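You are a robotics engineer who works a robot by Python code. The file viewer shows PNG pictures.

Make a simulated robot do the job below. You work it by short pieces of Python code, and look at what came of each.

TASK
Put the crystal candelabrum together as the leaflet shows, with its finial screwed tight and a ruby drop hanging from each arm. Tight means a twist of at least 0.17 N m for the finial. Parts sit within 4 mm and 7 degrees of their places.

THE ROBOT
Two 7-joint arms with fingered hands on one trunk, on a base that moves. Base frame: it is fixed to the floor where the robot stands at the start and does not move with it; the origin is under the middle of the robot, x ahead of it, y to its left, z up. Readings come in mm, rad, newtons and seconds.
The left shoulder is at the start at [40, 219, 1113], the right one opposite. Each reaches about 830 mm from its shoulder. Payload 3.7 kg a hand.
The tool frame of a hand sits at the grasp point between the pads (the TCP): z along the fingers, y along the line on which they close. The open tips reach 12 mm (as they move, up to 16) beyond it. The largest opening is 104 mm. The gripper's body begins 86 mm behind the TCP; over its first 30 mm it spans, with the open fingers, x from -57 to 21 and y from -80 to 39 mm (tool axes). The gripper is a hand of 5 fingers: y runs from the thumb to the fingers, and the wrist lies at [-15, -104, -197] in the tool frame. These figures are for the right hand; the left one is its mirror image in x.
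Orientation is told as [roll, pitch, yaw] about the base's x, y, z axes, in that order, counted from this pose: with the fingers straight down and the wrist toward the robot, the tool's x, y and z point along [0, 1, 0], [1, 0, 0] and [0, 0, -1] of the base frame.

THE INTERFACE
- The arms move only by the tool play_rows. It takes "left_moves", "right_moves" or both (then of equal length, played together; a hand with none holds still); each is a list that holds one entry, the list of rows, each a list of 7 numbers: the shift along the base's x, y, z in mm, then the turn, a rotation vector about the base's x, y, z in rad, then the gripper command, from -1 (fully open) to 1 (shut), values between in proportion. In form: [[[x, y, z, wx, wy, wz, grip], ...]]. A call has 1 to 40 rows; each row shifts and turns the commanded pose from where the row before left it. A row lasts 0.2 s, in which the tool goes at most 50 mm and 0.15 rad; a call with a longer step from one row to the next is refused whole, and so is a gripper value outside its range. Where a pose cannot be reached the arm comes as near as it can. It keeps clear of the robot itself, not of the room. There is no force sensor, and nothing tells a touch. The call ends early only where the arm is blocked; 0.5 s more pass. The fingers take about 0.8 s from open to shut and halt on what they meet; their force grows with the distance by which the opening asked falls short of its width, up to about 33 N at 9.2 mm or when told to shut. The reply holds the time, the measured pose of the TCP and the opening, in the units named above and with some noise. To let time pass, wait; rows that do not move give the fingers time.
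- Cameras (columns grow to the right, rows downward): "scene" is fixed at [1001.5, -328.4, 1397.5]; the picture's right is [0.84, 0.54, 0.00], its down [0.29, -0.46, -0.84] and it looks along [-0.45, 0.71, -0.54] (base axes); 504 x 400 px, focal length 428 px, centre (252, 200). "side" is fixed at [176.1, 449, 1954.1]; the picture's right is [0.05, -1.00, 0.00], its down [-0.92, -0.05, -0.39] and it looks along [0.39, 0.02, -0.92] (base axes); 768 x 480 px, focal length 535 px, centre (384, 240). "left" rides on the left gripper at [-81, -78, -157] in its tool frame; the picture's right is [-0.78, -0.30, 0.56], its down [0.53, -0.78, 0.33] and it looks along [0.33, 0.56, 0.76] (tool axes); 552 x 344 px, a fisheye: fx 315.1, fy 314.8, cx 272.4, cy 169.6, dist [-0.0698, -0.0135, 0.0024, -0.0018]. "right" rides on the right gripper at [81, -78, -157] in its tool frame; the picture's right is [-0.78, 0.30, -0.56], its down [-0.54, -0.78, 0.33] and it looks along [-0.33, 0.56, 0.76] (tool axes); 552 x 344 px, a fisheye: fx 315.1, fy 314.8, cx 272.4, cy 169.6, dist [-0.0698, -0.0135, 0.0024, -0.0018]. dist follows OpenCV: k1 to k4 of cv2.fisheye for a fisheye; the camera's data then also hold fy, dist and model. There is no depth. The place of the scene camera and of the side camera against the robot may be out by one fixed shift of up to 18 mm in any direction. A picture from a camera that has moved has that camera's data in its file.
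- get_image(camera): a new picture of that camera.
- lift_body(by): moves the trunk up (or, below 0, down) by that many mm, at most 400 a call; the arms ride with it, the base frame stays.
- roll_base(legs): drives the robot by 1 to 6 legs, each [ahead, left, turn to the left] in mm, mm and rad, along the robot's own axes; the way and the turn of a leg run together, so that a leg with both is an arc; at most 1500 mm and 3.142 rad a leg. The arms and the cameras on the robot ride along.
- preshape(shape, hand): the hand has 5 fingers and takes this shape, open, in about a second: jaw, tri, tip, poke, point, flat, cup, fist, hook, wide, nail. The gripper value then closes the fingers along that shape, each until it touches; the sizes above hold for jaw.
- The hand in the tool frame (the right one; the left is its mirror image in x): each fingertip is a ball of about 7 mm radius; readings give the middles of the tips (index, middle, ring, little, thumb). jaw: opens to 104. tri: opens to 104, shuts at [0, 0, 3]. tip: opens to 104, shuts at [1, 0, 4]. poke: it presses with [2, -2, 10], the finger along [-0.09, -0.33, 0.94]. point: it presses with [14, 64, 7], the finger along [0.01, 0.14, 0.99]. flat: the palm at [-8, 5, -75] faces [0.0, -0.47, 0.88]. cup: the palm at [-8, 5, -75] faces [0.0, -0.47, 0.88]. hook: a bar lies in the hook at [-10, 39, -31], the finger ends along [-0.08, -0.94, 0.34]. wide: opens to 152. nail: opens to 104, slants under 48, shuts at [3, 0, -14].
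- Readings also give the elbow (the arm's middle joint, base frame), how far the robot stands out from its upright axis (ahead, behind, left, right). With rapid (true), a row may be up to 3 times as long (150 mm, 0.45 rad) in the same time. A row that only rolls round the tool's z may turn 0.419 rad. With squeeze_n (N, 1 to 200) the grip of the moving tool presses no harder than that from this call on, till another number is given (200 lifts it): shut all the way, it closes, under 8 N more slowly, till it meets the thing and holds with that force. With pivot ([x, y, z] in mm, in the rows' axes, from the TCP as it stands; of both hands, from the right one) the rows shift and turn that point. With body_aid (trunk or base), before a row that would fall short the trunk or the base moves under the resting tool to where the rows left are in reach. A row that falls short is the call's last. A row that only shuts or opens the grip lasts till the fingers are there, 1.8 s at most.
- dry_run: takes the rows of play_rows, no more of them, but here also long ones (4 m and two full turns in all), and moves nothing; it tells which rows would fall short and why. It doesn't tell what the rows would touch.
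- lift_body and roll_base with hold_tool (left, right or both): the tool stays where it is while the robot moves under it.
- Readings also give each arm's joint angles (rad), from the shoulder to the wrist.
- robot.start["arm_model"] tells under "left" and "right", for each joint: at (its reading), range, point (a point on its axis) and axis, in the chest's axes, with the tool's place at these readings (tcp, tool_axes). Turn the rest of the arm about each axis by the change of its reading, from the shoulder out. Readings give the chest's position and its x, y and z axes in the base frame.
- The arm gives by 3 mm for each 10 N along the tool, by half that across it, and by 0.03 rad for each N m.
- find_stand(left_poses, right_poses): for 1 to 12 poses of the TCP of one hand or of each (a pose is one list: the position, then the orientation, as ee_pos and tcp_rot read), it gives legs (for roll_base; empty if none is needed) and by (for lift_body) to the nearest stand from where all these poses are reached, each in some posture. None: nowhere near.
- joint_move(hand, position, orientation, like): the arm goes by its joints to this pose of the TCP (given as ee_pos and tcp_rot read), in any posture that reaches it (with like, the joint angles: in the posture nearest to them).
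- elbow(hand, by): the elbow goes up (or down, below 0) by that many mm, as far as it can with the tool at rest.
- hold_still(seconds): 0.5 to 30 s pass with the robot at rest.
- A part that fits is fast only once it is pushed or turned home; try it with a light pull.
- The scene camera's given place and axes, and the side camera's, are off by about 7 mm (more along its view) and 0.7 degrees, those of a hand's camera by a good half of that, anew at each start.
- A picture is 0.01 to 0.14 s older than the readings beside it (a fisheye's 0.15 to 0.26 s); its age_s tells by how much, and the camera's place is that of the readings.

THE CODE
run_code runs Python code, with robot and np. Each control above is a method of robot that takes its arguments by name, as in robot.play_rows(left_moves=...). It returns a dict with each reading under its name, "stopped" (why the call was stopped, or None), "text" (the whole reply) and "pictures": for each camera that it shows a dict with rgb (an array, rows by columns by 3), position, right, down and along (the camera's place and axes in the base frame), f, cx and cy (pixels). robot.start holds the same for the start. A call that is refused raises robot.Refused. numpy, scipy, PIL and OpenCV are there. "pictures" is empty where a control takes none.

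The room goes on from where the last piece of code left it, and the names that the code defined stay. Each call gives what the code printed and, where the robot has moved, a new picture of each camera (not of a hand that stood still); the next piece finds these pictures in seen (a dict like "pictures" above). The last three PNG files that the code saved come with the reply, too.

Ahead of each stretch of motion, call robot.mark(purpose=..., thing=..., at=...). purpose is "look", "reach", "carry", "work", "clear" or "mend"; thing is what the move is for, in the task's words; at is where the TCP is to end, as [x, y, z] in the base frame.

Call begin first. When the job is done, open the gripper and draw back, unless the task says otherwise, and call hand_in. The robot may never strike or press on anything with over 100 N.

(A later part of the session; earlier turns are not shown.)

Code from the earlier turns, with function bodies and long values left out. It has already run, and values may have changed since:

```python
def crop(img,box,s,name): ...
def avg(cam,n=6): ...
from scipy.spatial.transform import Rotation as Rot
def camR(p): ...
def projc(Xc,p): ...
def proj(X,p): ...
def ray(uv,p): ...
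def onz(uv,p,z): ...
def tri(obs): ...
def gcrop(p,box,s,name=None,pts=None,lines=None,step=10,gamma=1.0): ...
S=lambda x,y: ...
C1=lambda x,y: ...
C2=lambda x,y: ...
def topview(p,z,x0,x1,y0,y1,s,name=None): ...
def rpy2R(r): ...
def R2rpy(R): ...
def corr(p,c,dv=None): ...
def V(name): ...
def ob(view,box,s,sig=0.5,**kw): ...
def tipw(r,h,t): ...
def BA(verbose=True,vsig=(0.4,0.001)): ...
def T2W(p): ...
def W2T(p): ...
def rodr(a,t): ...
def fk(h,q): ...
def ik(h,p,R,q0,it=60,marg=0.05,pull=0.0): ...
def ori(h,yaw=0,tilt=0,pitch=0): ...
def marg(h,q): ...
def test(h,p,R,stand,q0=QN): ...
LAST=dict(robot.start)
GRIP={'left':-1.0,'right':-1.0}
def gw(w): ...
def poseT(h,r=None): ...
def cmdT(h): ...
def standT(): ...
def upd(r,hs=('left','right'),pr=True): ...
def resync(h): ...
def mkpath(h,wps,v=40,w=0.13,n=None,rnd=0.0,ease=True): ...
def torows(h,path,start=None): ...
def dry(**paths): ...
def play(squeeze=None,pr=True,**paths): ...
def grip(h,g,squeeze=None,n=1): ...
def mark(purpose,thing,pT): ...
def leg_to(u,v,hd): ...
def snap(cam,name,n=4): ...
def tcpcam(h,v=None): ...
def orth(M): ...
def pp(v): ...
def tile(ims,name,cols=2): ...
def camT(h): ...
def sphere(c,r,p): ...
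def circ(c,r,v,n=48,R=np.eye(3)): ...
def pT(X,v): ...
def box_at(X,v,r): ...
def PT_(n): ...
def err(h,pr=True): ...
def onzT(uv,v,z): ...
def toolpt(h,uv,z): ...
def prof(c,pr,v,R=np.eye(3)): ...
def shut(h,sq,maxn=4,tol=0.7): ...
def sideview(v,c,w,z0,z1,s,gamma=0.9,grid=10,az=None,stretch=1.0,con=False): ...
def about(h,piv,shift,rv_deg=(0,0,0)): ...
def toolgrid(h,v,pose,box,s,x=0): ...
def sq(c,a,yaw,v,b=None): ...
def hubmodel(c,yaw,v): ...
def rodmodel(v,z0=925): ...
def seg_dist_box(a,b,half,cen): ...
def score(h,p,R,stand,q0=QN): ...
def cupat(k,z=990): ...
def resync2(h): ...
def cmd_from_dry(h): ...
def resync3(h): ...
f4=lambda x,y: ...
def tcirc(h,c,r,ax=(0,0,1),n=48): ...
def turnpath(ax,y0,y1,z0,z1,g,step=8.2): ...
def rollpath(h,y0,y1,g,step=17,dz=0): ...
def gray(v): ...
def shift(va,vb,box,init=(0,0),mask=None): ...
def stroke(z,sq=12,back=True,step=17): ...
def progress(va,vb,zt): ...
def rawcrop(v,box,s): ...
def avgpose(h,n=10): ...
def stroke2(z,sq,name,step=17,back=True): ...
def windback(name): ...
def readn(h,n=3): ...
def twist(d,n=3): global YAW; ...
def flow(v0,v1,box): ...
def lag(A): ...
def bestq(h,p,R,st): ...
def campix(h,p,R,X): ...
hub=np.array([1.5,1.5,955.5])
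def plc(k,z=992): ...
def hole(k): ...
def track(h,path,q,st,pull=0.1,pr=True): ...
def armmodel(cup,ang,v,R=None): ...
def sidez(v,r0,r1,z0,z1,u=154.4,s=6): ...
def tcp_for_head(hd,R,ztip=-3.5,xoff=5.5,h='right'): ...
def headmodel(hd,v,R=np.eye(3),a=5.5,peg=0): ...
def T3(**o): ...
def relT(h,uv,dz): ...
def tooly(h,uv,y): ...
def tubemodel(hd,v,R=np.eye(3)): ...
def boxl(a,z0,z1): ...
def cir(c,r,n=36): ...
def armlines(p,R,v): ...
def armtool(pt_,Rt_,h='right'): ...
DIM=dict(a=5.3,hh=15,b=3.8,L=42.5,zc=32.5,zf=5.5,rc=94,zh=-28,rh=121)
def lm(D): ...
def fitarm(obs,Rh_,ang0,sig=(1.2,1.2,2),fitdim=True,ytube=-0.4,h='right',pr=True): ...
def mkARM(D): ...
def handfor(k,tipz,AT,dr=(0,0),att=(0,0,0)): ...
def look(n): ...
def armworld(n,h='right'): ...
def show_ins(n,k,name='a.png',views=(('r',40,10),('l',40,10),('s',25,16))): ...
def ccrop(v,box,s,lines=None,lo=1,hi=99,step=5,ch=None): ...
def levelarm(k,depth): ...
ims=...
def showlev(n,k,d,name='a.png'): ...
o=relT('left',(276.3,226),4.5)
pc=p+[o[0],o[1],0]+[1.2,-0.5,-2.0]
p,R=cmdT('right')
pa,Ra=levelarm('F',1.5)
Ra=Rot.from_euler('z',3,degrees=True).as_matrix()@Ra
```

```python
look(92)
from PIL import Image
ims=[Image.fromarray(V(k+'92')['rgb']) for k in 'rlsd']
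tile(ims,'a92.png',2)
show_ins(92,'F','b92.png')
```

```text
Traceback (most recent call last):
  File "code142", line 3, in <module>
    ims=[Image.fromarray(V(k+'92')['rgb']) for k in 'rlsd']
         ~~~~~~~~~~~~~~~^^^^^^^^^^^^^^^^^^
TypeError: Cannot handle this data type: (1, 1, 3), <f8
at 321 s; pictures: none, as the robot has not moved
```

```python
def U8(v): return Image.fromarray(np.clip(V(v)['rgb'],0,255).astype(np.uint8))
ims=[U8(k+'92') for k in 'rlsd']
tile(ims,'a92.png',2)
show_ins(92,'F','b92.png')
```

```text
at 321 s; pictures: a92.png, b92.png
```

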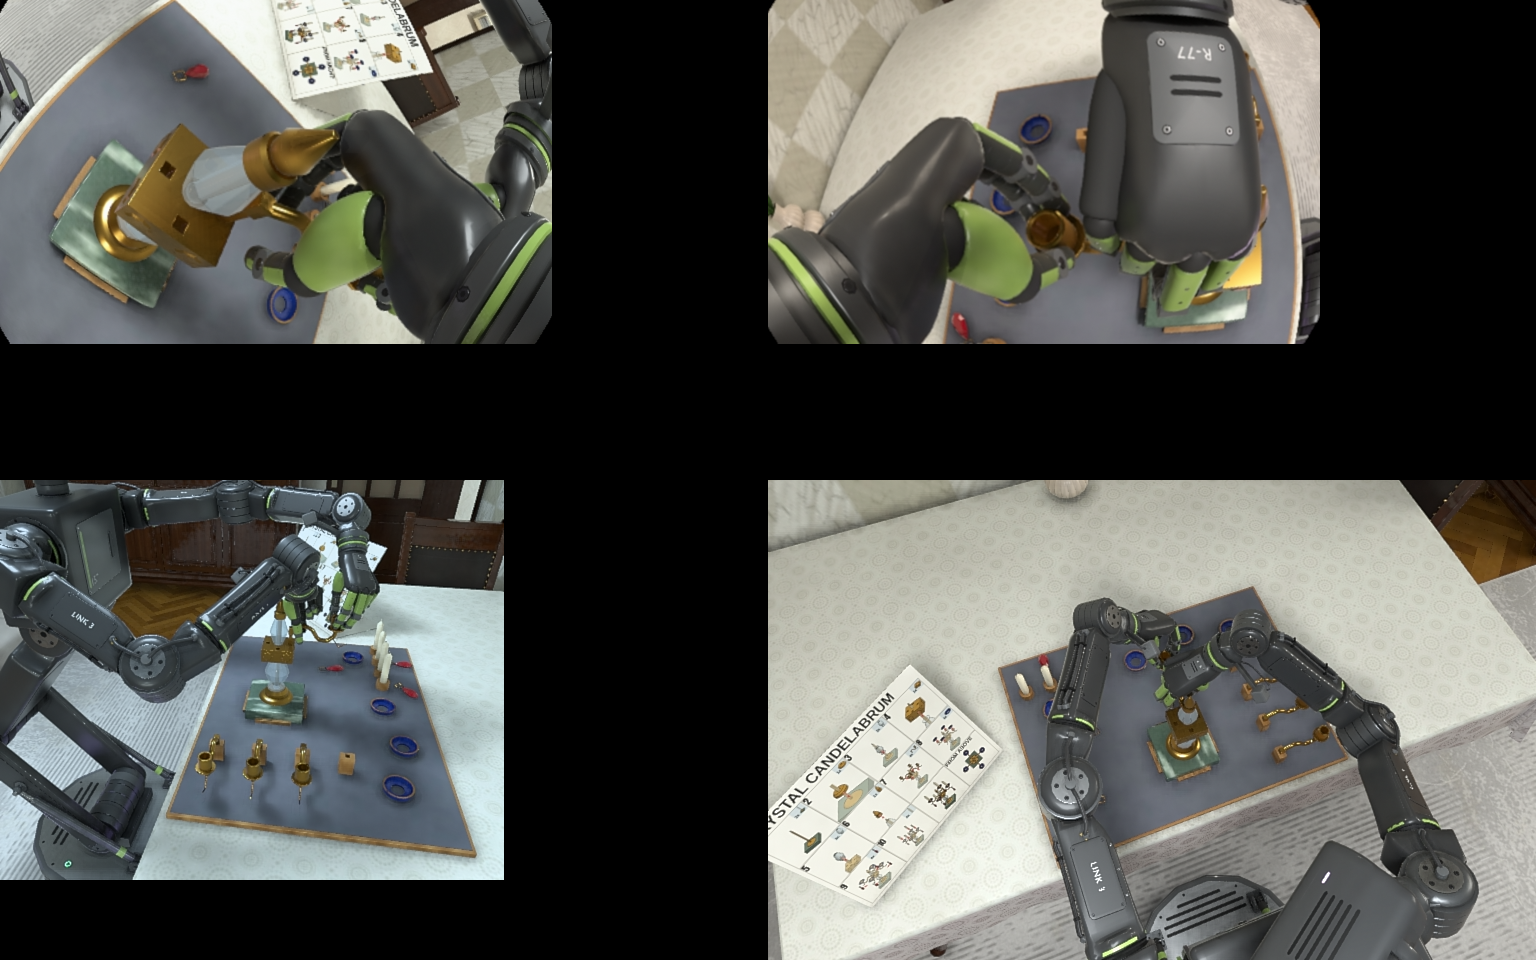

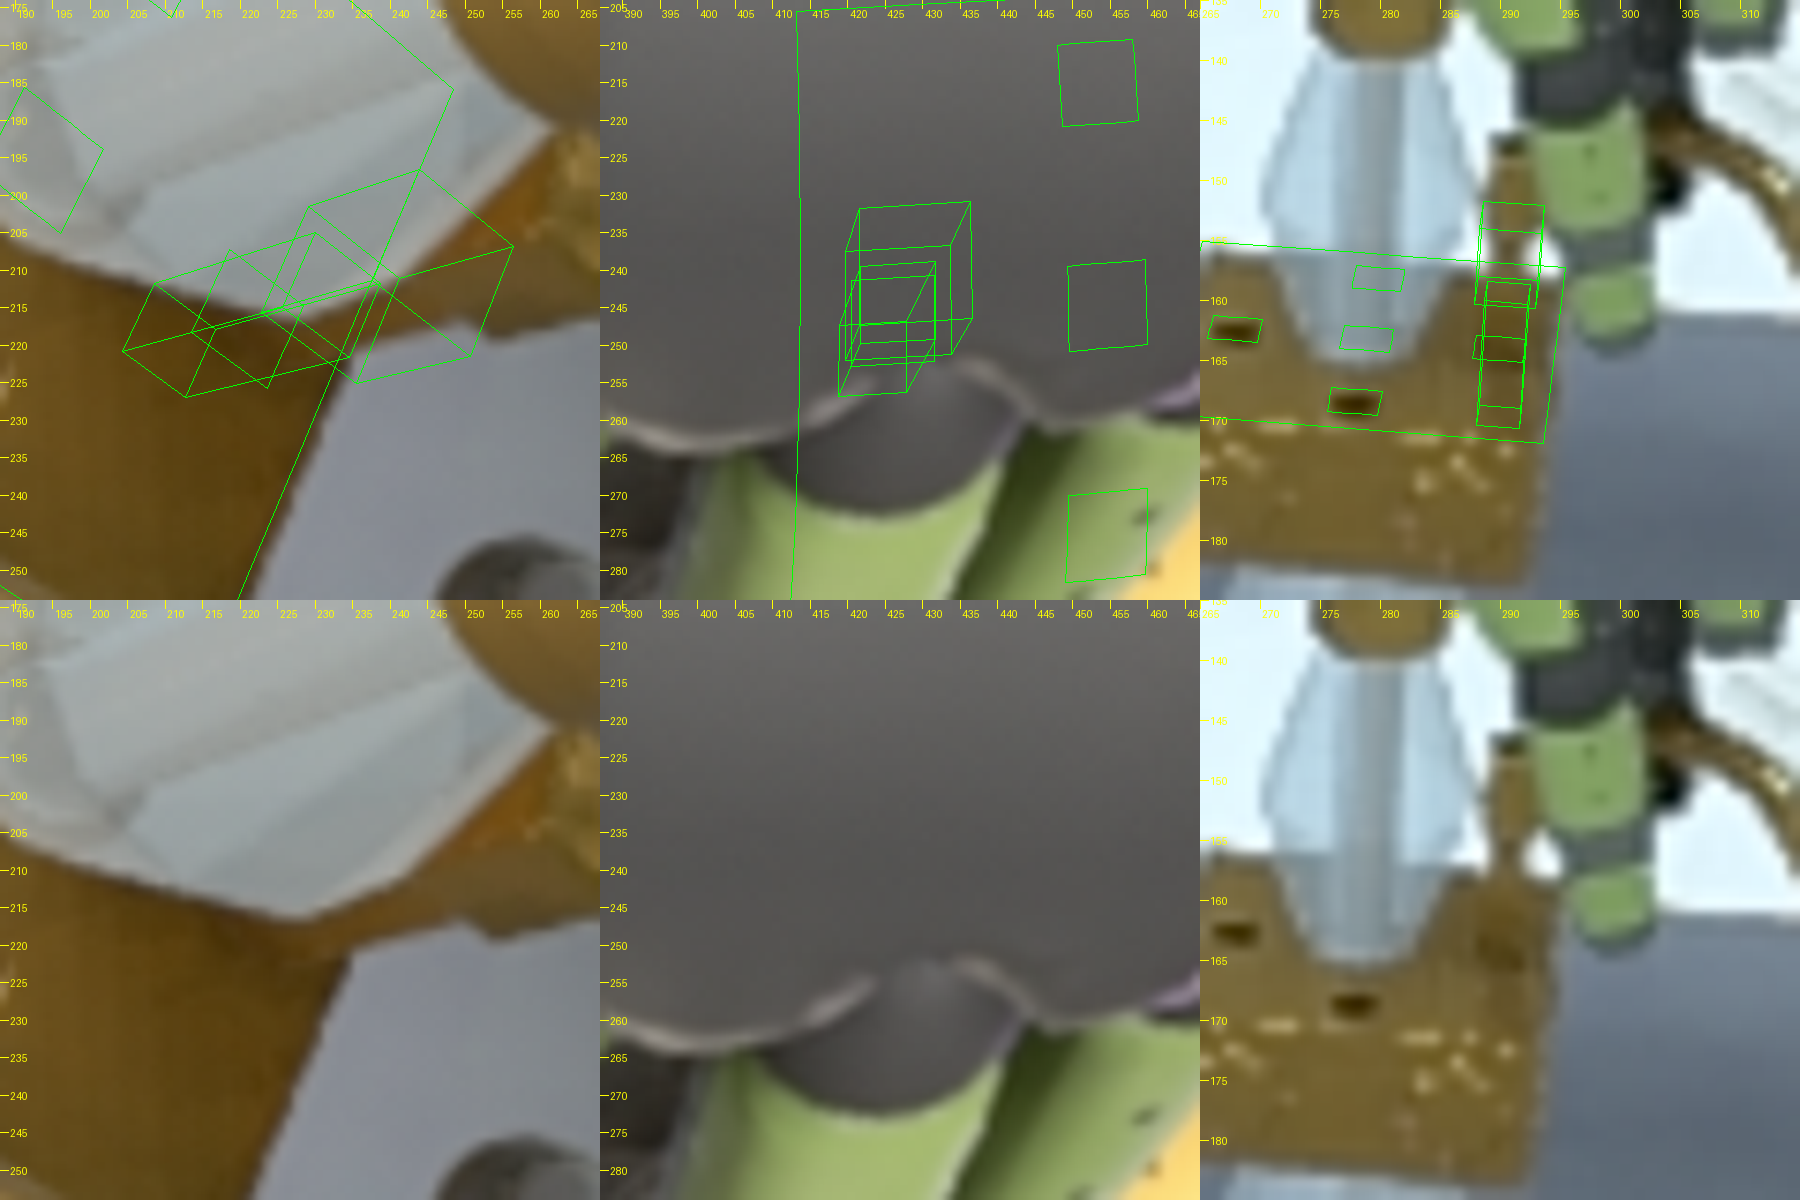

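```python
showlev(92,'F',0,'c92.png')
im=gcrop(V('r92'),(170,150,330,260),10,name='d92.png',gamma=0.7)
```

```text
at 321 s; pictures: d92.png
```

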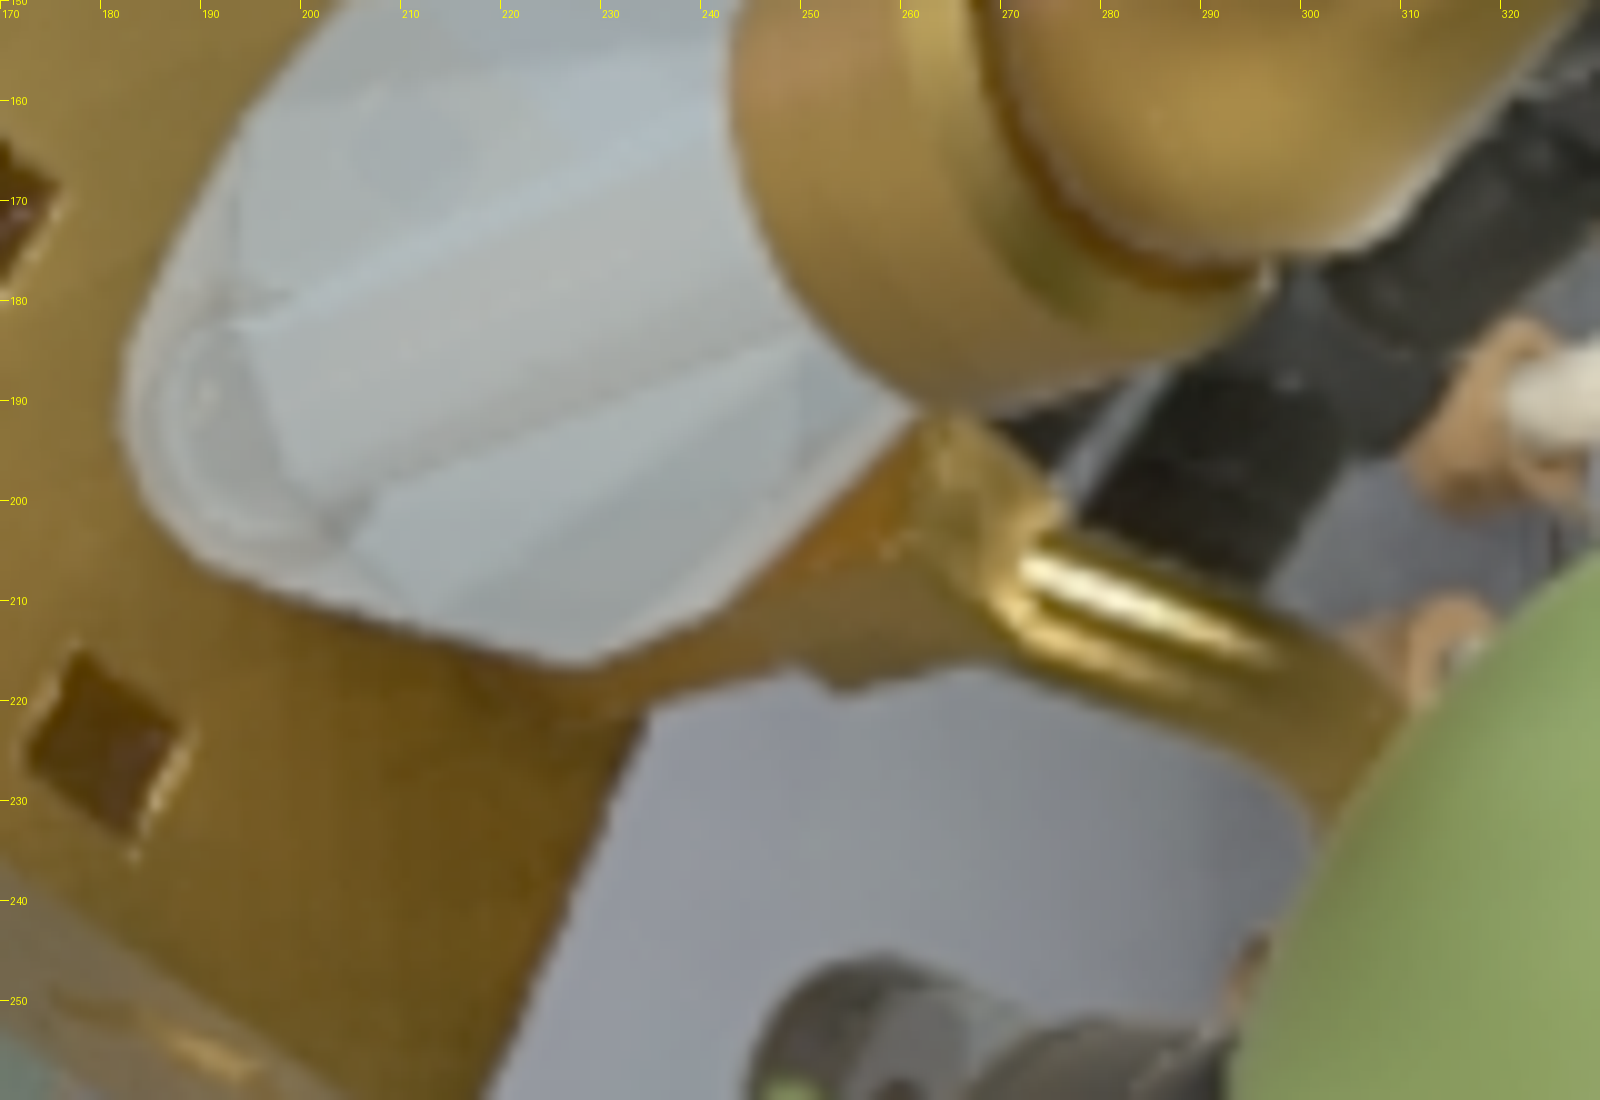

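```python
import os
print(os.getcwd(), [f for f in os.listdir('.') if f.endswith('png')][:50])
print(levelarm('F',0))
def ovl(v,k,d,box,s,gamma=0.7):
    p,R=levelarm(k,d)
    L=armlines(p,R,v)+hubmodel(hub,0,v)
    return gcrop(V(v),box,s,lines=L,gamma=gamma)
a=ovl('r92','F',0,(160,150,320,260),10)
a.save('e92.png')
b=ovl('s92','F',0,(260,125,350,185),18)
b.save('f92.png')
```

```text
/workdir/runs/start0 ['a92.png', 'b92.png', 'a.png', 'c.png', 'd.png', 'e.png', 'd92.png', 'f.png', 'c92.png', 'b.png']
(array([ 25.5 ,   1.5 , 995.87]), array([[ 0., -1.,  0.],
       [ 1.,  0.,  0.],
       [ 0.,  0.,  1.]]))
at 321 s; pictures: e92.png, f92.png
```

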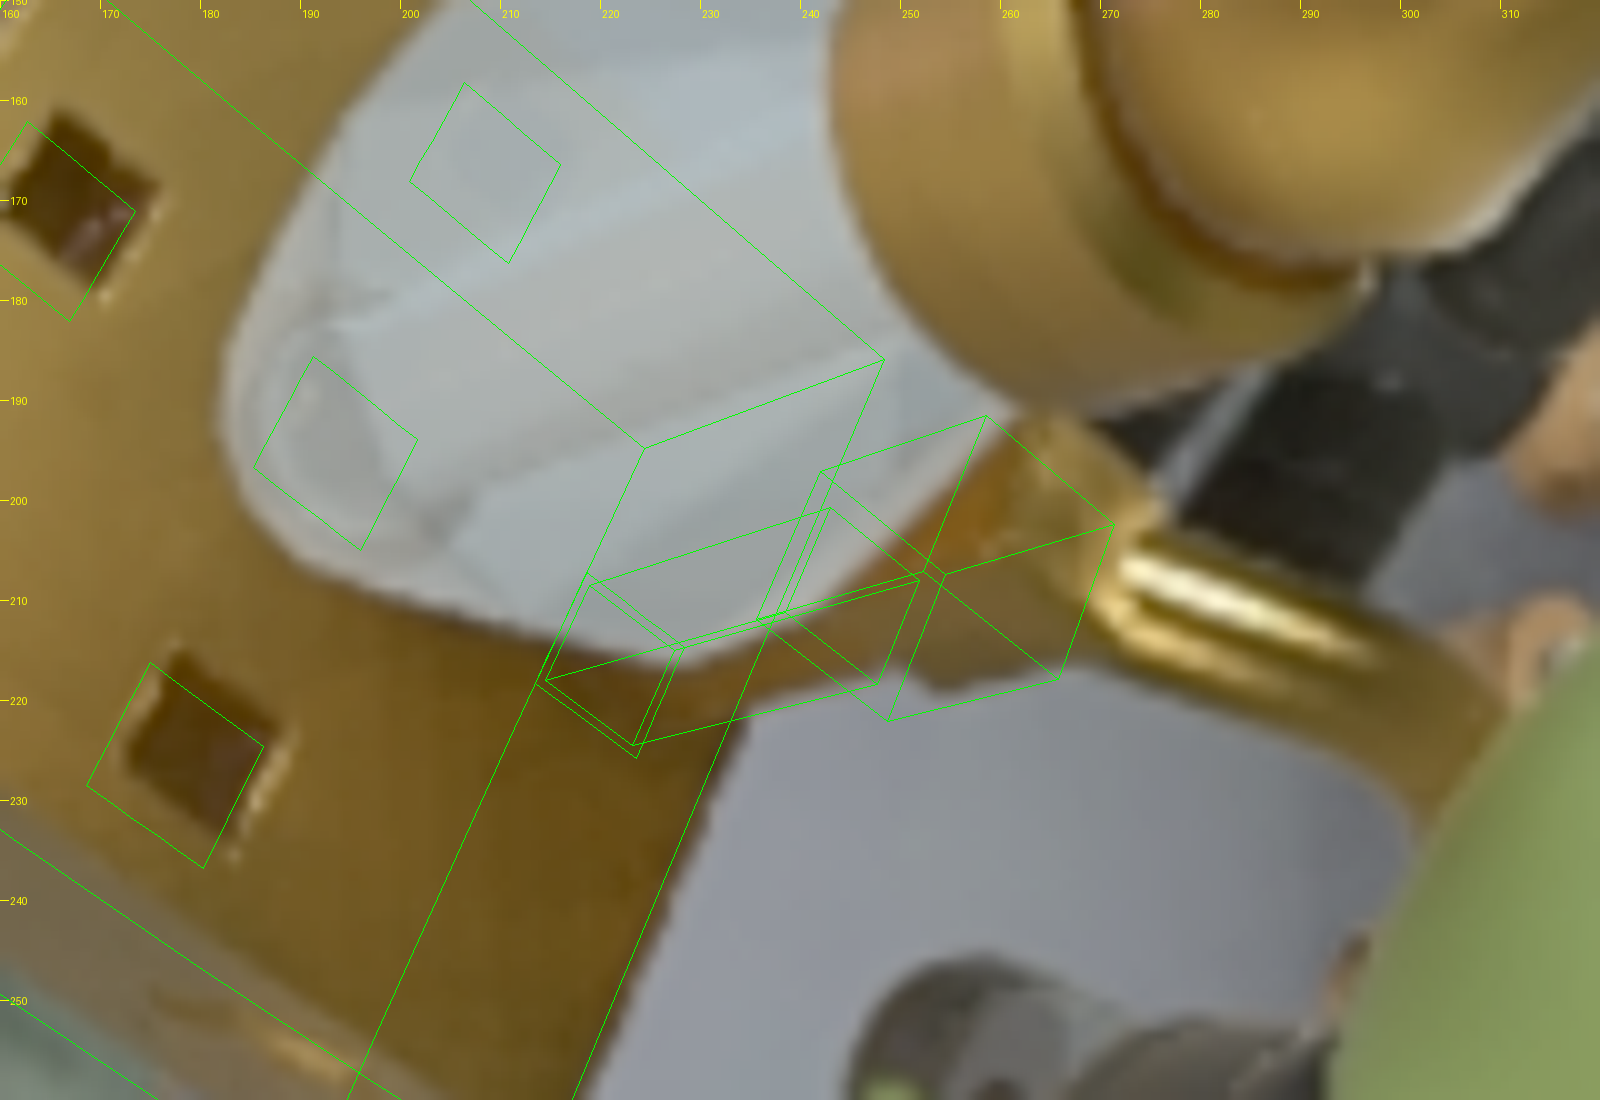

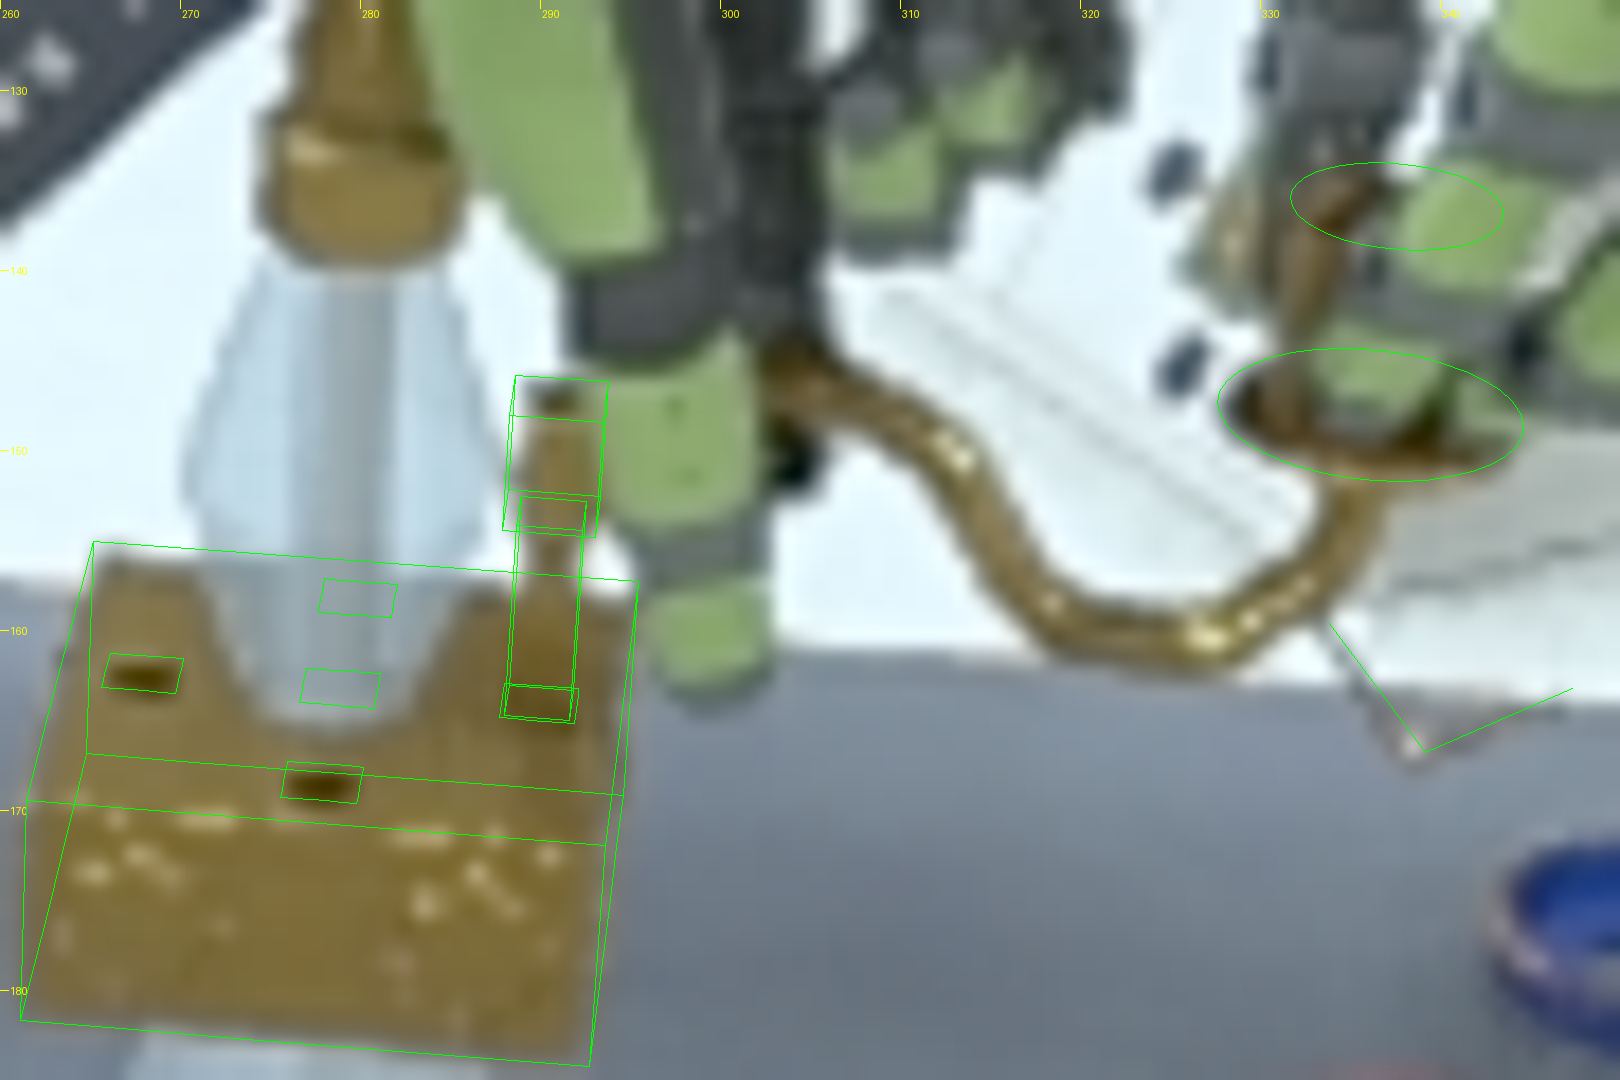

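```python
tipF=np.array([25.5,1.5,955.0])
r_=about('left',tipF,(0,0,-7),(0,-1.0,0))
print(r_)
p1,R1=r_[0],r_[1]
mark('work','arm into the hub',p1)
pa=mkpath('left',[(p1,R1,GRIP['left'])],v=3)
print(len(pa))
play(left=pa)
look(93)
a=ovl('r93','F',7,(160,150,320,260),7)
b=ovl('s93','F',7,(260,125,350,185),12)
tile([a,b],'a93.png',1)
```

```text
(array([ 118.95,    4.41, 1011.84]), array([[ 0.88,  0.44, -0.2 ],
       [ 0.43, -0.9 , -0.11],
       [-0.23,  0.01, -0.97]]))
4
t=322.4 left T [ 119.42    3.07 1012.7 ] d [ 0.47 -1.35  0.86] drot [-0.23  0.16  0.21] w 12.2 q [ 1.68  0.08 -1.7   0.64  2.29 -1.15 -0.6 ] elb [-135.  264. 1186.] chest 1160.7
at 322 s; pictures: scene, left, side, a93.png
```

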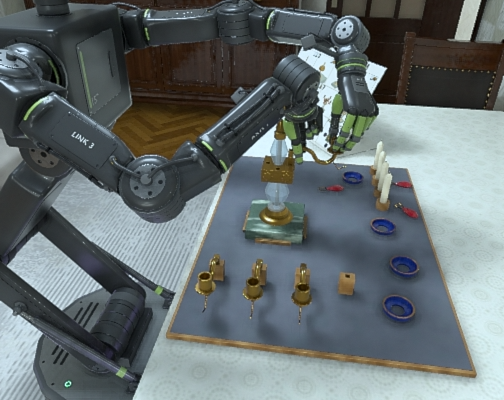

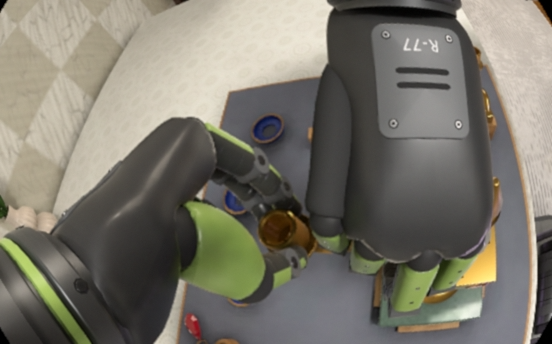

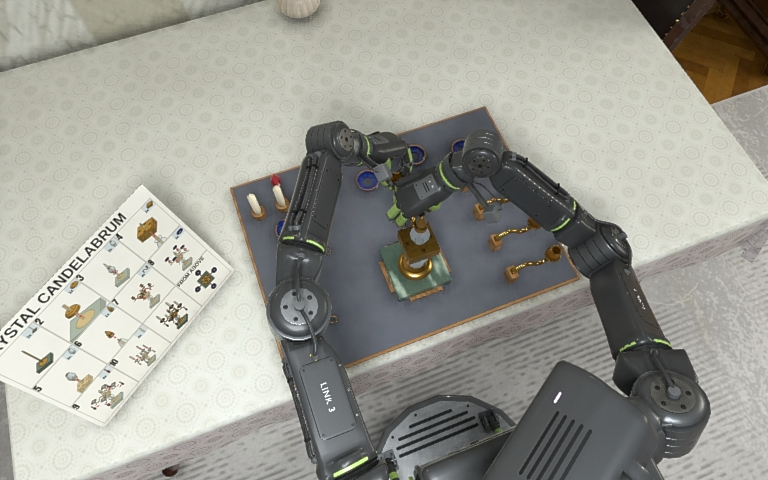

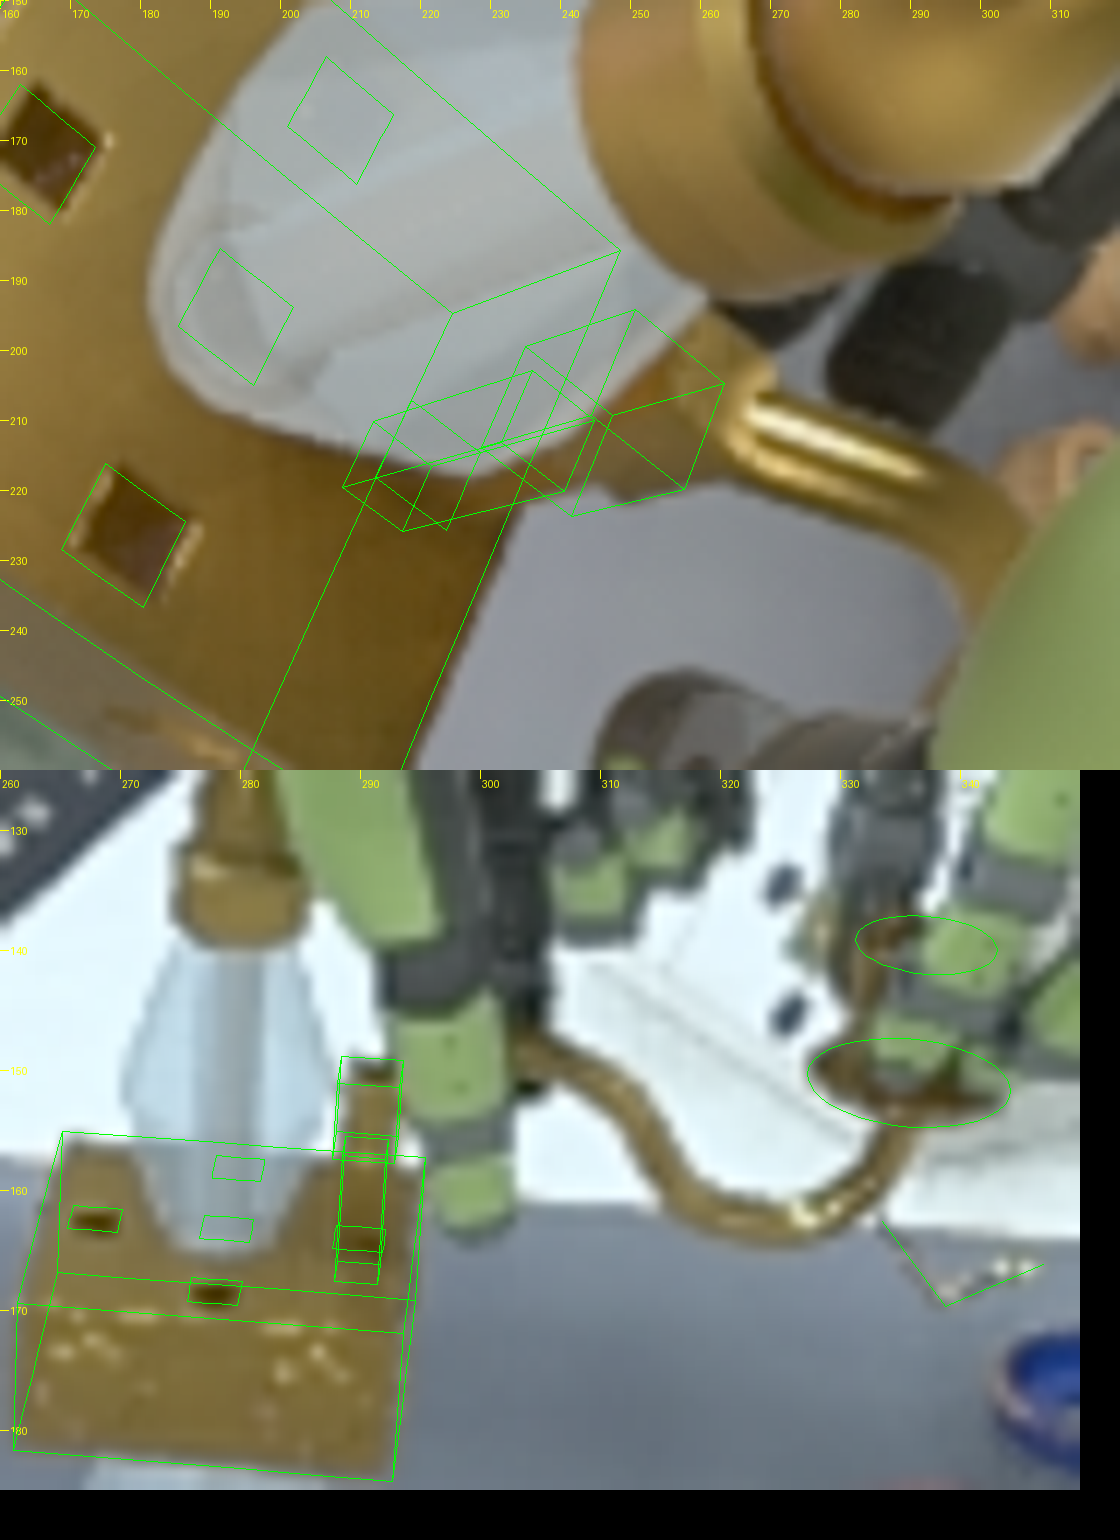

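```python
r_=about('left',tipF,(0,0.3,-11),(0,0,0))
p1,R1=r_[0],r_[1]
mark('work','arm into the hub',p1)
pa=mkpath('left',[(p1,R1,GRIP['left'])],v=3.5)
play(left=pa)
look(94)
a=ovl('r94','F',18,(160,150,320,260),7)
b=ovl('s94','F',18,(260,125,350,185),12)
tile([a,b],'a94.png',1)
```

```text
t=323.9 left T [ 119.35    3.65 1006.4 ] d [ 0.4  -1.07  5.56] drot [-0.47 -0.4   0.1 ] w 12.3 q [ 1.67  0.09 -1.7   0.66  2.28 -1.13 -0.6 ] elb [-139.  269. 1183.] chest 1160.8
at 324 s; pictures: scene, left, side, a94.png
```

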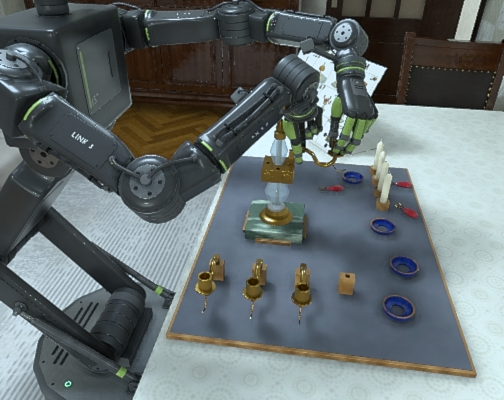

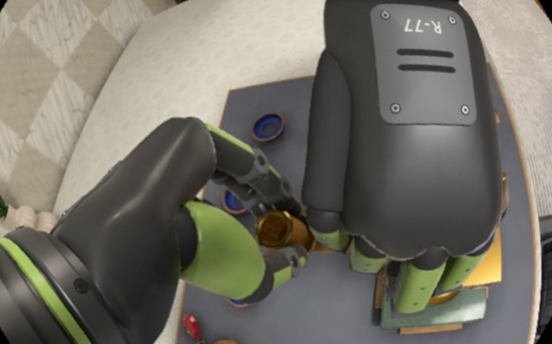

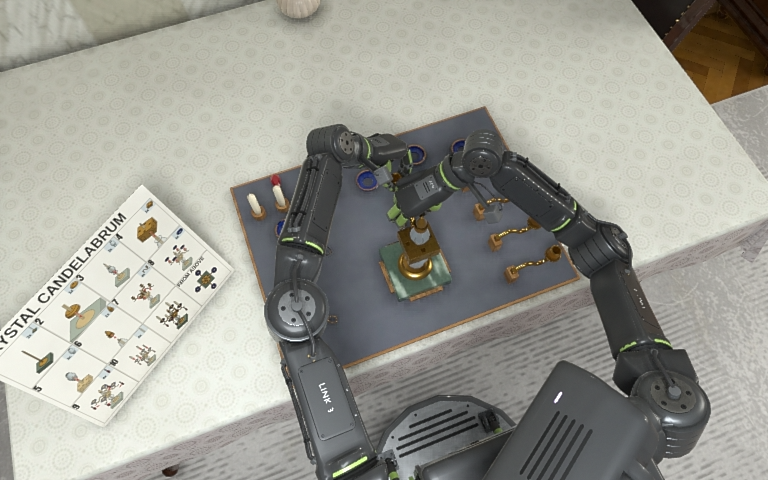

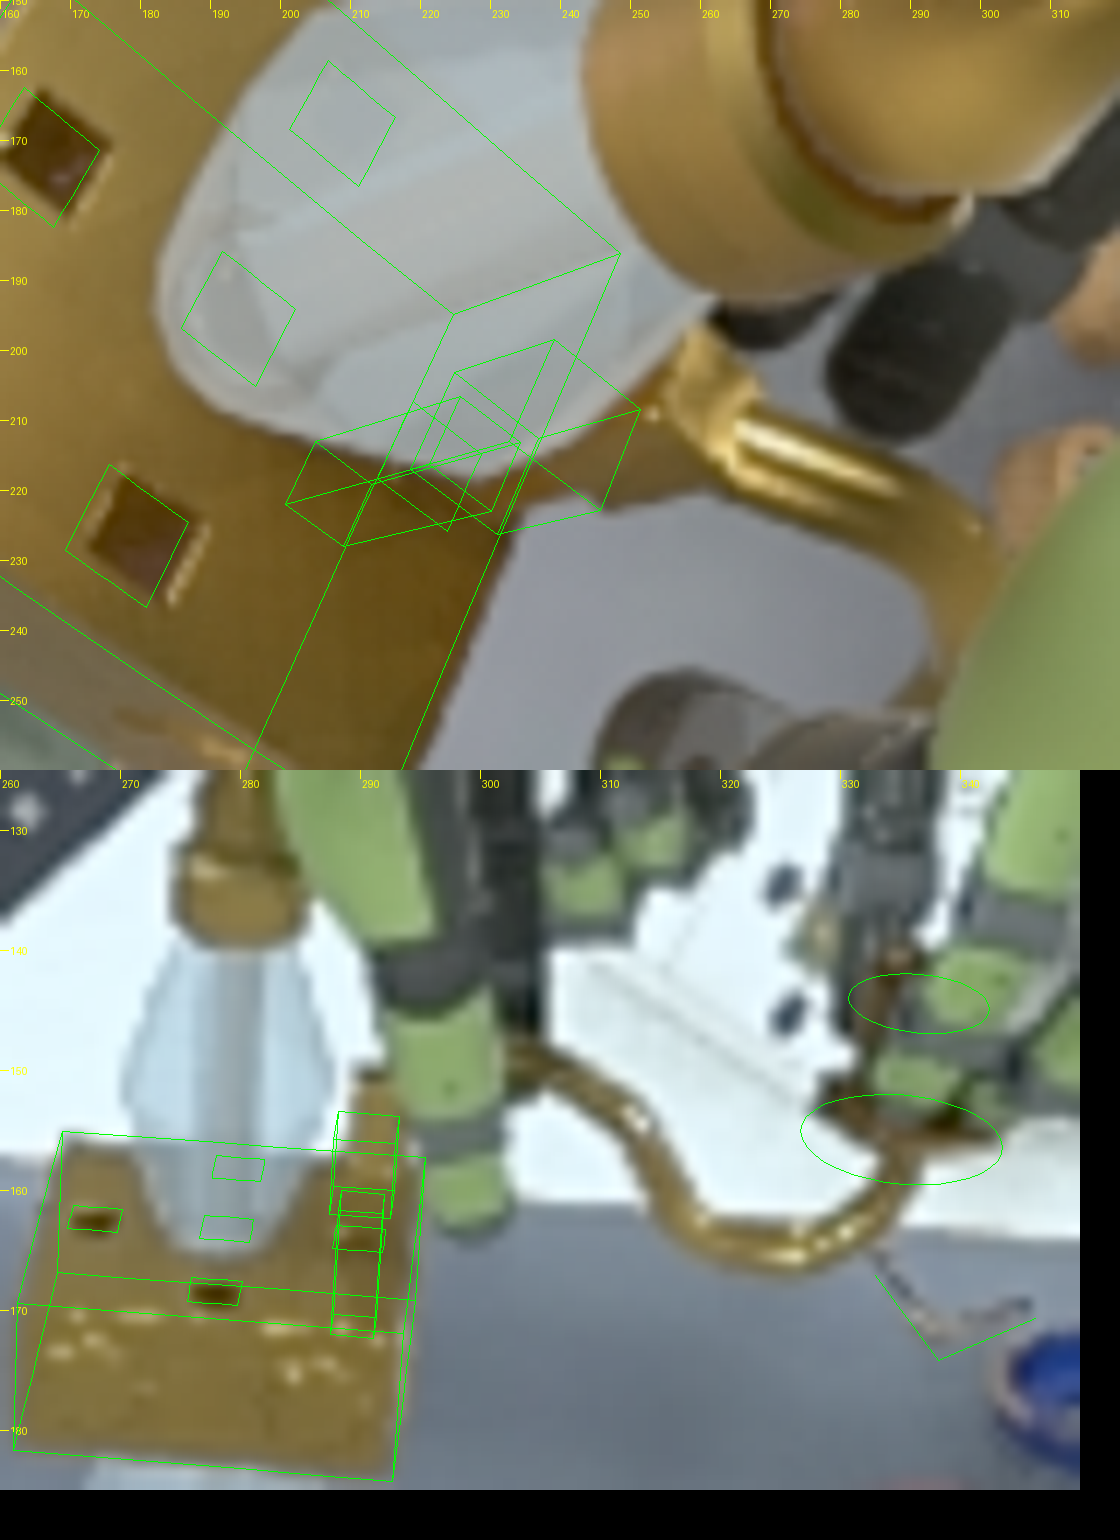

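```python
for n in (92,93,94):
    print(n, tcpcam('right',V('r%d'%n)) if True else '')
err('right'); err('left')
print(flow('r93','r94',(165,205,200,245)), flow('r93','r94',(245,130,330,180)), flow('r93','r94',(60,190,100,270)))
print(flow('r92','r94',(165,205,200,245)), flow('r92','r94',(245,130,330,180)), flow('r92','r94',(60,190,100,270)))
```

```text
Traceback (most recent call last):
  File "code148", line 2, in <module>
    print(n, tcpcam('right',V('r%d'%n)) if True else '')
             ~~~~~~^^^^^^^^^^^^^^^^^^^^
  File "code15", line 4, in tcpcam
    p=VIEWS[v][1] if v else robot.get_image(camera=h)['pictures'][h]
      ~~~~~^^^
TypeError: unhashable type: 'dict'
at 324 s; pictures: none, as the robot has not moved
```

```python
for n in (92,93,94):
    print(n, tcpcam('right','r%d'%n)[0] if isinstance(tcpcam('right','r%d'%n),tuple) else tcpcam('right','r%d'%n))
err('right'); err('left')
print(flow('r93','r94',(165,205,200,245)), flow('r93','r94',(245,130,330,180)), flow('r93','r94',(60,190,100,270)))
print(flow('r92','r94',(165,205,200,245)), flow('r92','r94',(245,130,330,180)), flow('r92','r94',(60,190,100,270)))
```

```text
92 [ 42.99   1.55 985.81]
93 [ 42.99   1.51 985.67]
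94 [ 42.31   1.04 986.67]
right cam-based TCP [ 42.31   1.04 986.67] err [ 0.95 -0.56  2.2 ] [-0.02 -0.06  0.01]
left cam-based TCP [ 118.49    4.1  1005.38] err [-0.46 -0.61  4.54] [-0.5  -0.23  0.13]
(array([1.15, 0.6 ], dtype=float32), 0.955) (array([0.71, 0.89], dtype=float32), 0.976) (array([0.7 , 0.21], dtype=float32), 0.987)
(array([0.38, 1.99], dtype=float32), 0.927) (array([0.64, 2.2 ], dtype=float32), 0.966) (array([0.02, 1.16], dtype=float32), 0.992)
at 324 s; pictures: none, as the robot has not moved
```

```python
pl,Rl=cmdT('left'); pr_,Rr=cmdT('right')
pl2=pl+np.array([0,0,7.5]); pr2=np.array([40.0,1.8,1008.0])
mark('work','arm: press it home next to its head',pr2)
pa=mkpath('left',[(pl2,Rl,GRIP['left'])],n=4)
pb=mkpath('right',[(pr2,Rr,GRIP['right'])],n=4)
play(left=pa,right=pb)
shut('right',22)
look(95)
a=ovl('r95','F',9.5,(160,150,320,260),7)
b=ovl('s95','F',9.5,(260,125,350,185),12)
tile([a,b],'a95.png',1)
```

```text
t=325.1 left T [ 119.12    3.86 1009.3 ] d [ 0.17 -0.85  0.96] drot [-0.23 -0.09  0.1 ] w 12.2 q [ 1.68  0.1  -1.7   0.66  2.28 -1.14 -0.6 ] elb [-139.  267. 1183.] chest 1160.7
t=325.1 right T [  40.89    1.63 1009.9 ] d [ 0.89 -0.17  1.9 ] drot [-0.03 -0.13 -0.14] w 28.3 q [ 1.18  0.36 -0.77  1.45  1.44 -1.5  -0.78] elb [-170. -281. 1051.] chest 1160.7
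widths [0.1, 0.1] [[7.8, 6.6, 4.0], [-8.7, 4.9, 4.2], [-25.4, -6.3, -59.3], [-35.7, -7.4, -63.9], [-0.5, -4.0, 0.3]]
t=327.1 right T [  41.01    2.12 1010.4 ] d [1.01 0.32 2.4 ] drot [-0.03 -0.02  0.03] w 0.1 q [ 1.18  0.36 -0.77  1.45  1.44 -1.5  -0.79] elb [-171. -281. 1050.] chest 1160.7
at 327 s; pictures: scene, right, left, side, a95.png
```

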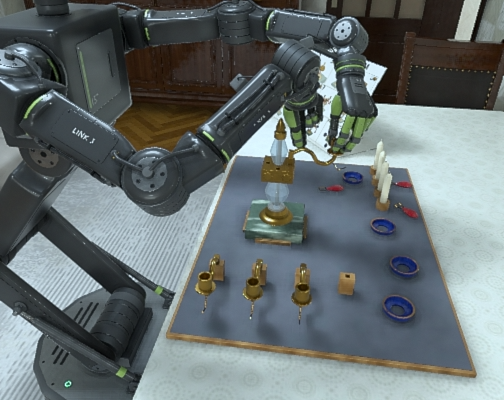

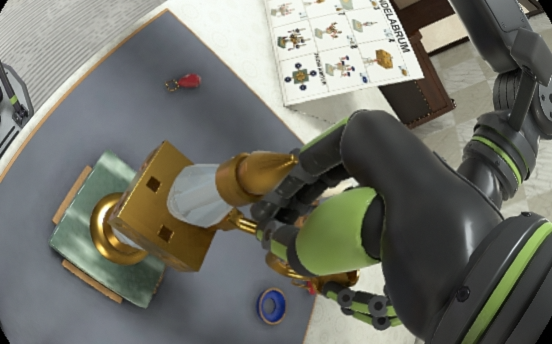

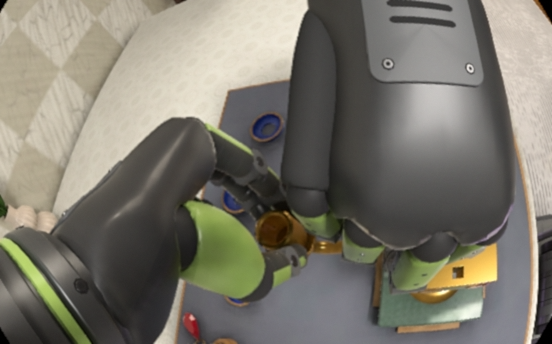

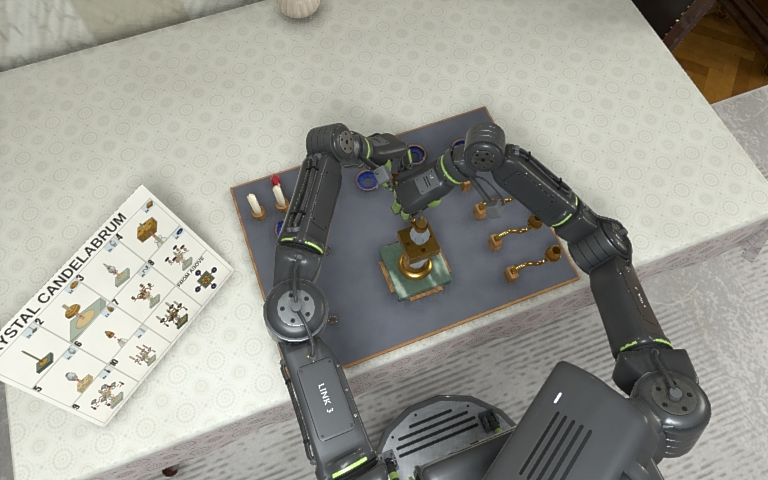

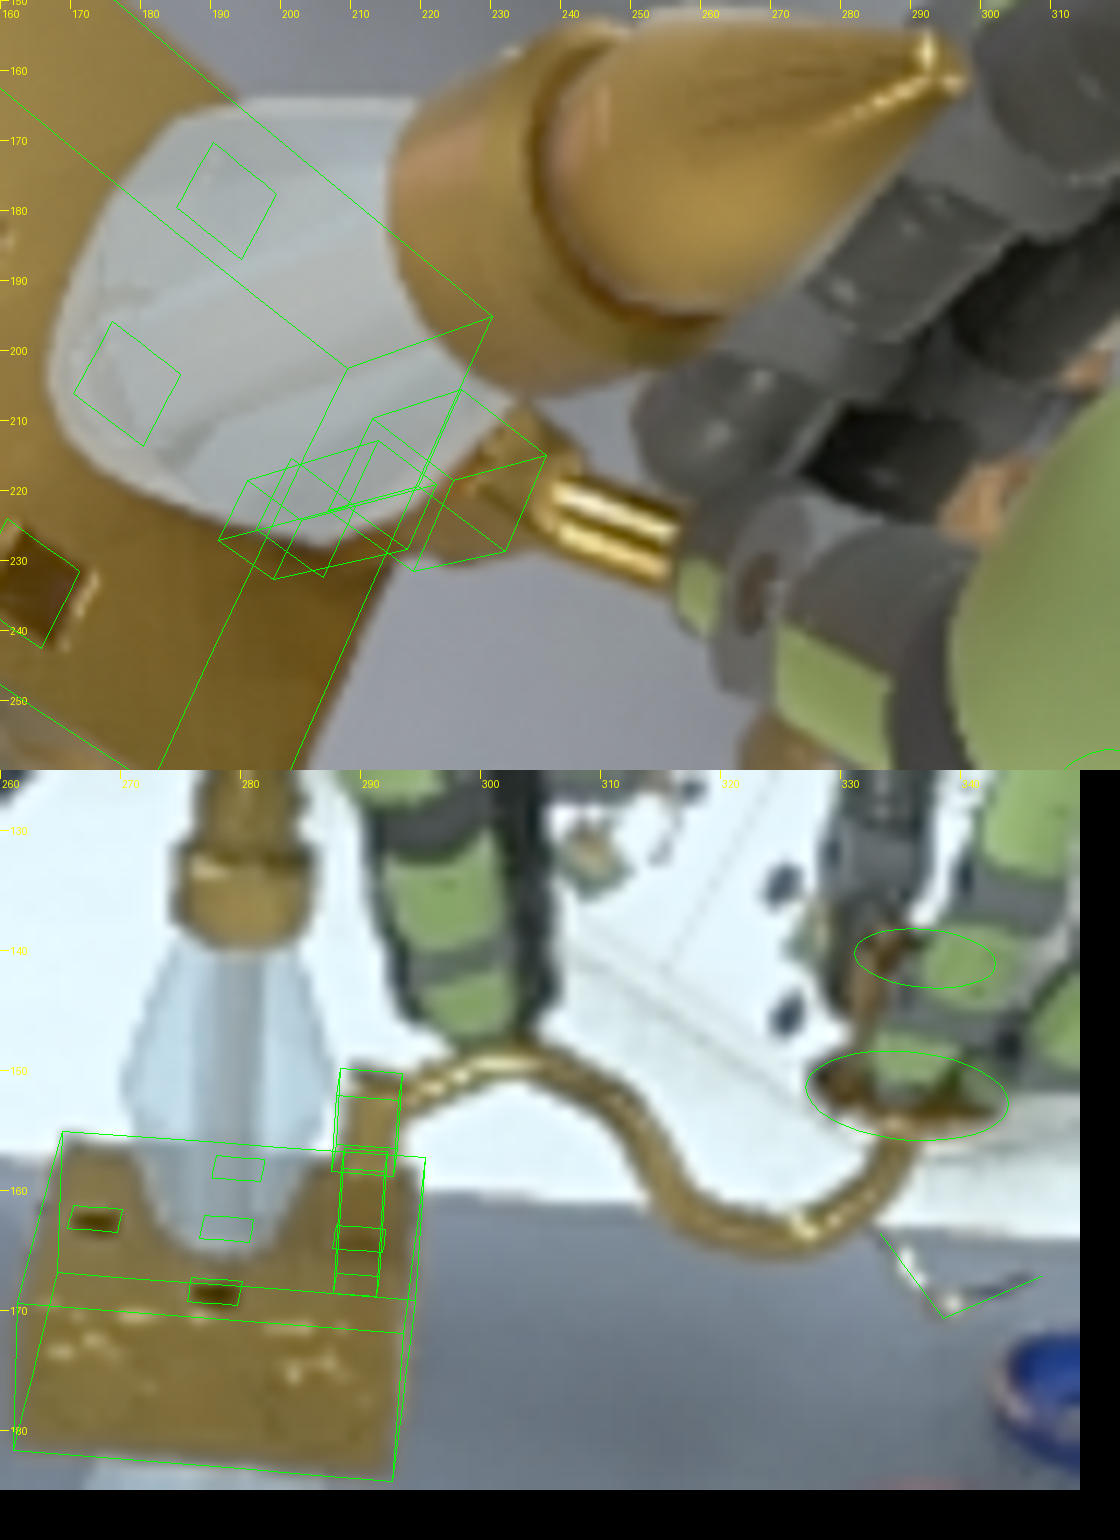

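```python
pl,Rl=cmdT('left'); pr_,Rr=cmdT('right')
mark('work','arm: press it home next to its head',pr_+np.array([0,-1,-21]))
pb1=[(pr_+np.array([0,-1*min(1,i/3),-z]),Rr,1.0) for i,z in enumerate([3,7,10,13,16,18.5,21],1)]
pa1=[(pl+np.array([0,0,-z]),Rl,1.0) for z in [0,0,0,1,3,5,7]]
print(type(pa[0]), len(pa[0]), pa[0])
```

```text
<class 'tuple'> 3 (array([ 118.95,    4.71, 1001.78]), array([[ 0.88,  0.44, -0.2 ],
       [ 0.43, -0.9 , -0.11],
       [-0.23,  0.01, -0.97]]), 1.0)
at 327 s; pictures: none, as the robot has not moved
```

```python
play(left=pa1,right=pb1)
look(96)
err('right'); err('left')
a=ovl('r96','F',17,(160,150,320,260),7)
b=ovl('s96','F',17,(260,125,350,185),12)
tile([a,b],'a96.png',1)
```

```text
t=329.0 left T [115.73   3.43 999.6 ] d [-3.22 -1.28 -1.74] drot [-0.15  0.27  0.04] w 12.2 q [ 1.66  0.1  -1.7   0.67  2.27 -1.13 -0.6 ] elb [-134.  267. 1181.] chest 1159.6
t=329.0 right T [ 39.77   3.02 991.  ] d [-0.23  2.22  4.  ] drot [ 0.38 -0.23  0.08] w 0.2 q [ 1.14  0.37 -0.78  1.45  1.43 -1.48 -0.81] elb [-177. -280. 1040.] chest 1159.6
right cam-based TCP [ 40.53   1.45 992.39] err [0.53 0.65 5.39] [ 0.37 -0.23  0.23]
left cam-based TCP [114.04   5.7  997.77] err [-4.91  0.99 -3.57] [-0.08  0.18 -0.15]
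at 329 s; pictures: scene, right, left, side, a96.png
```

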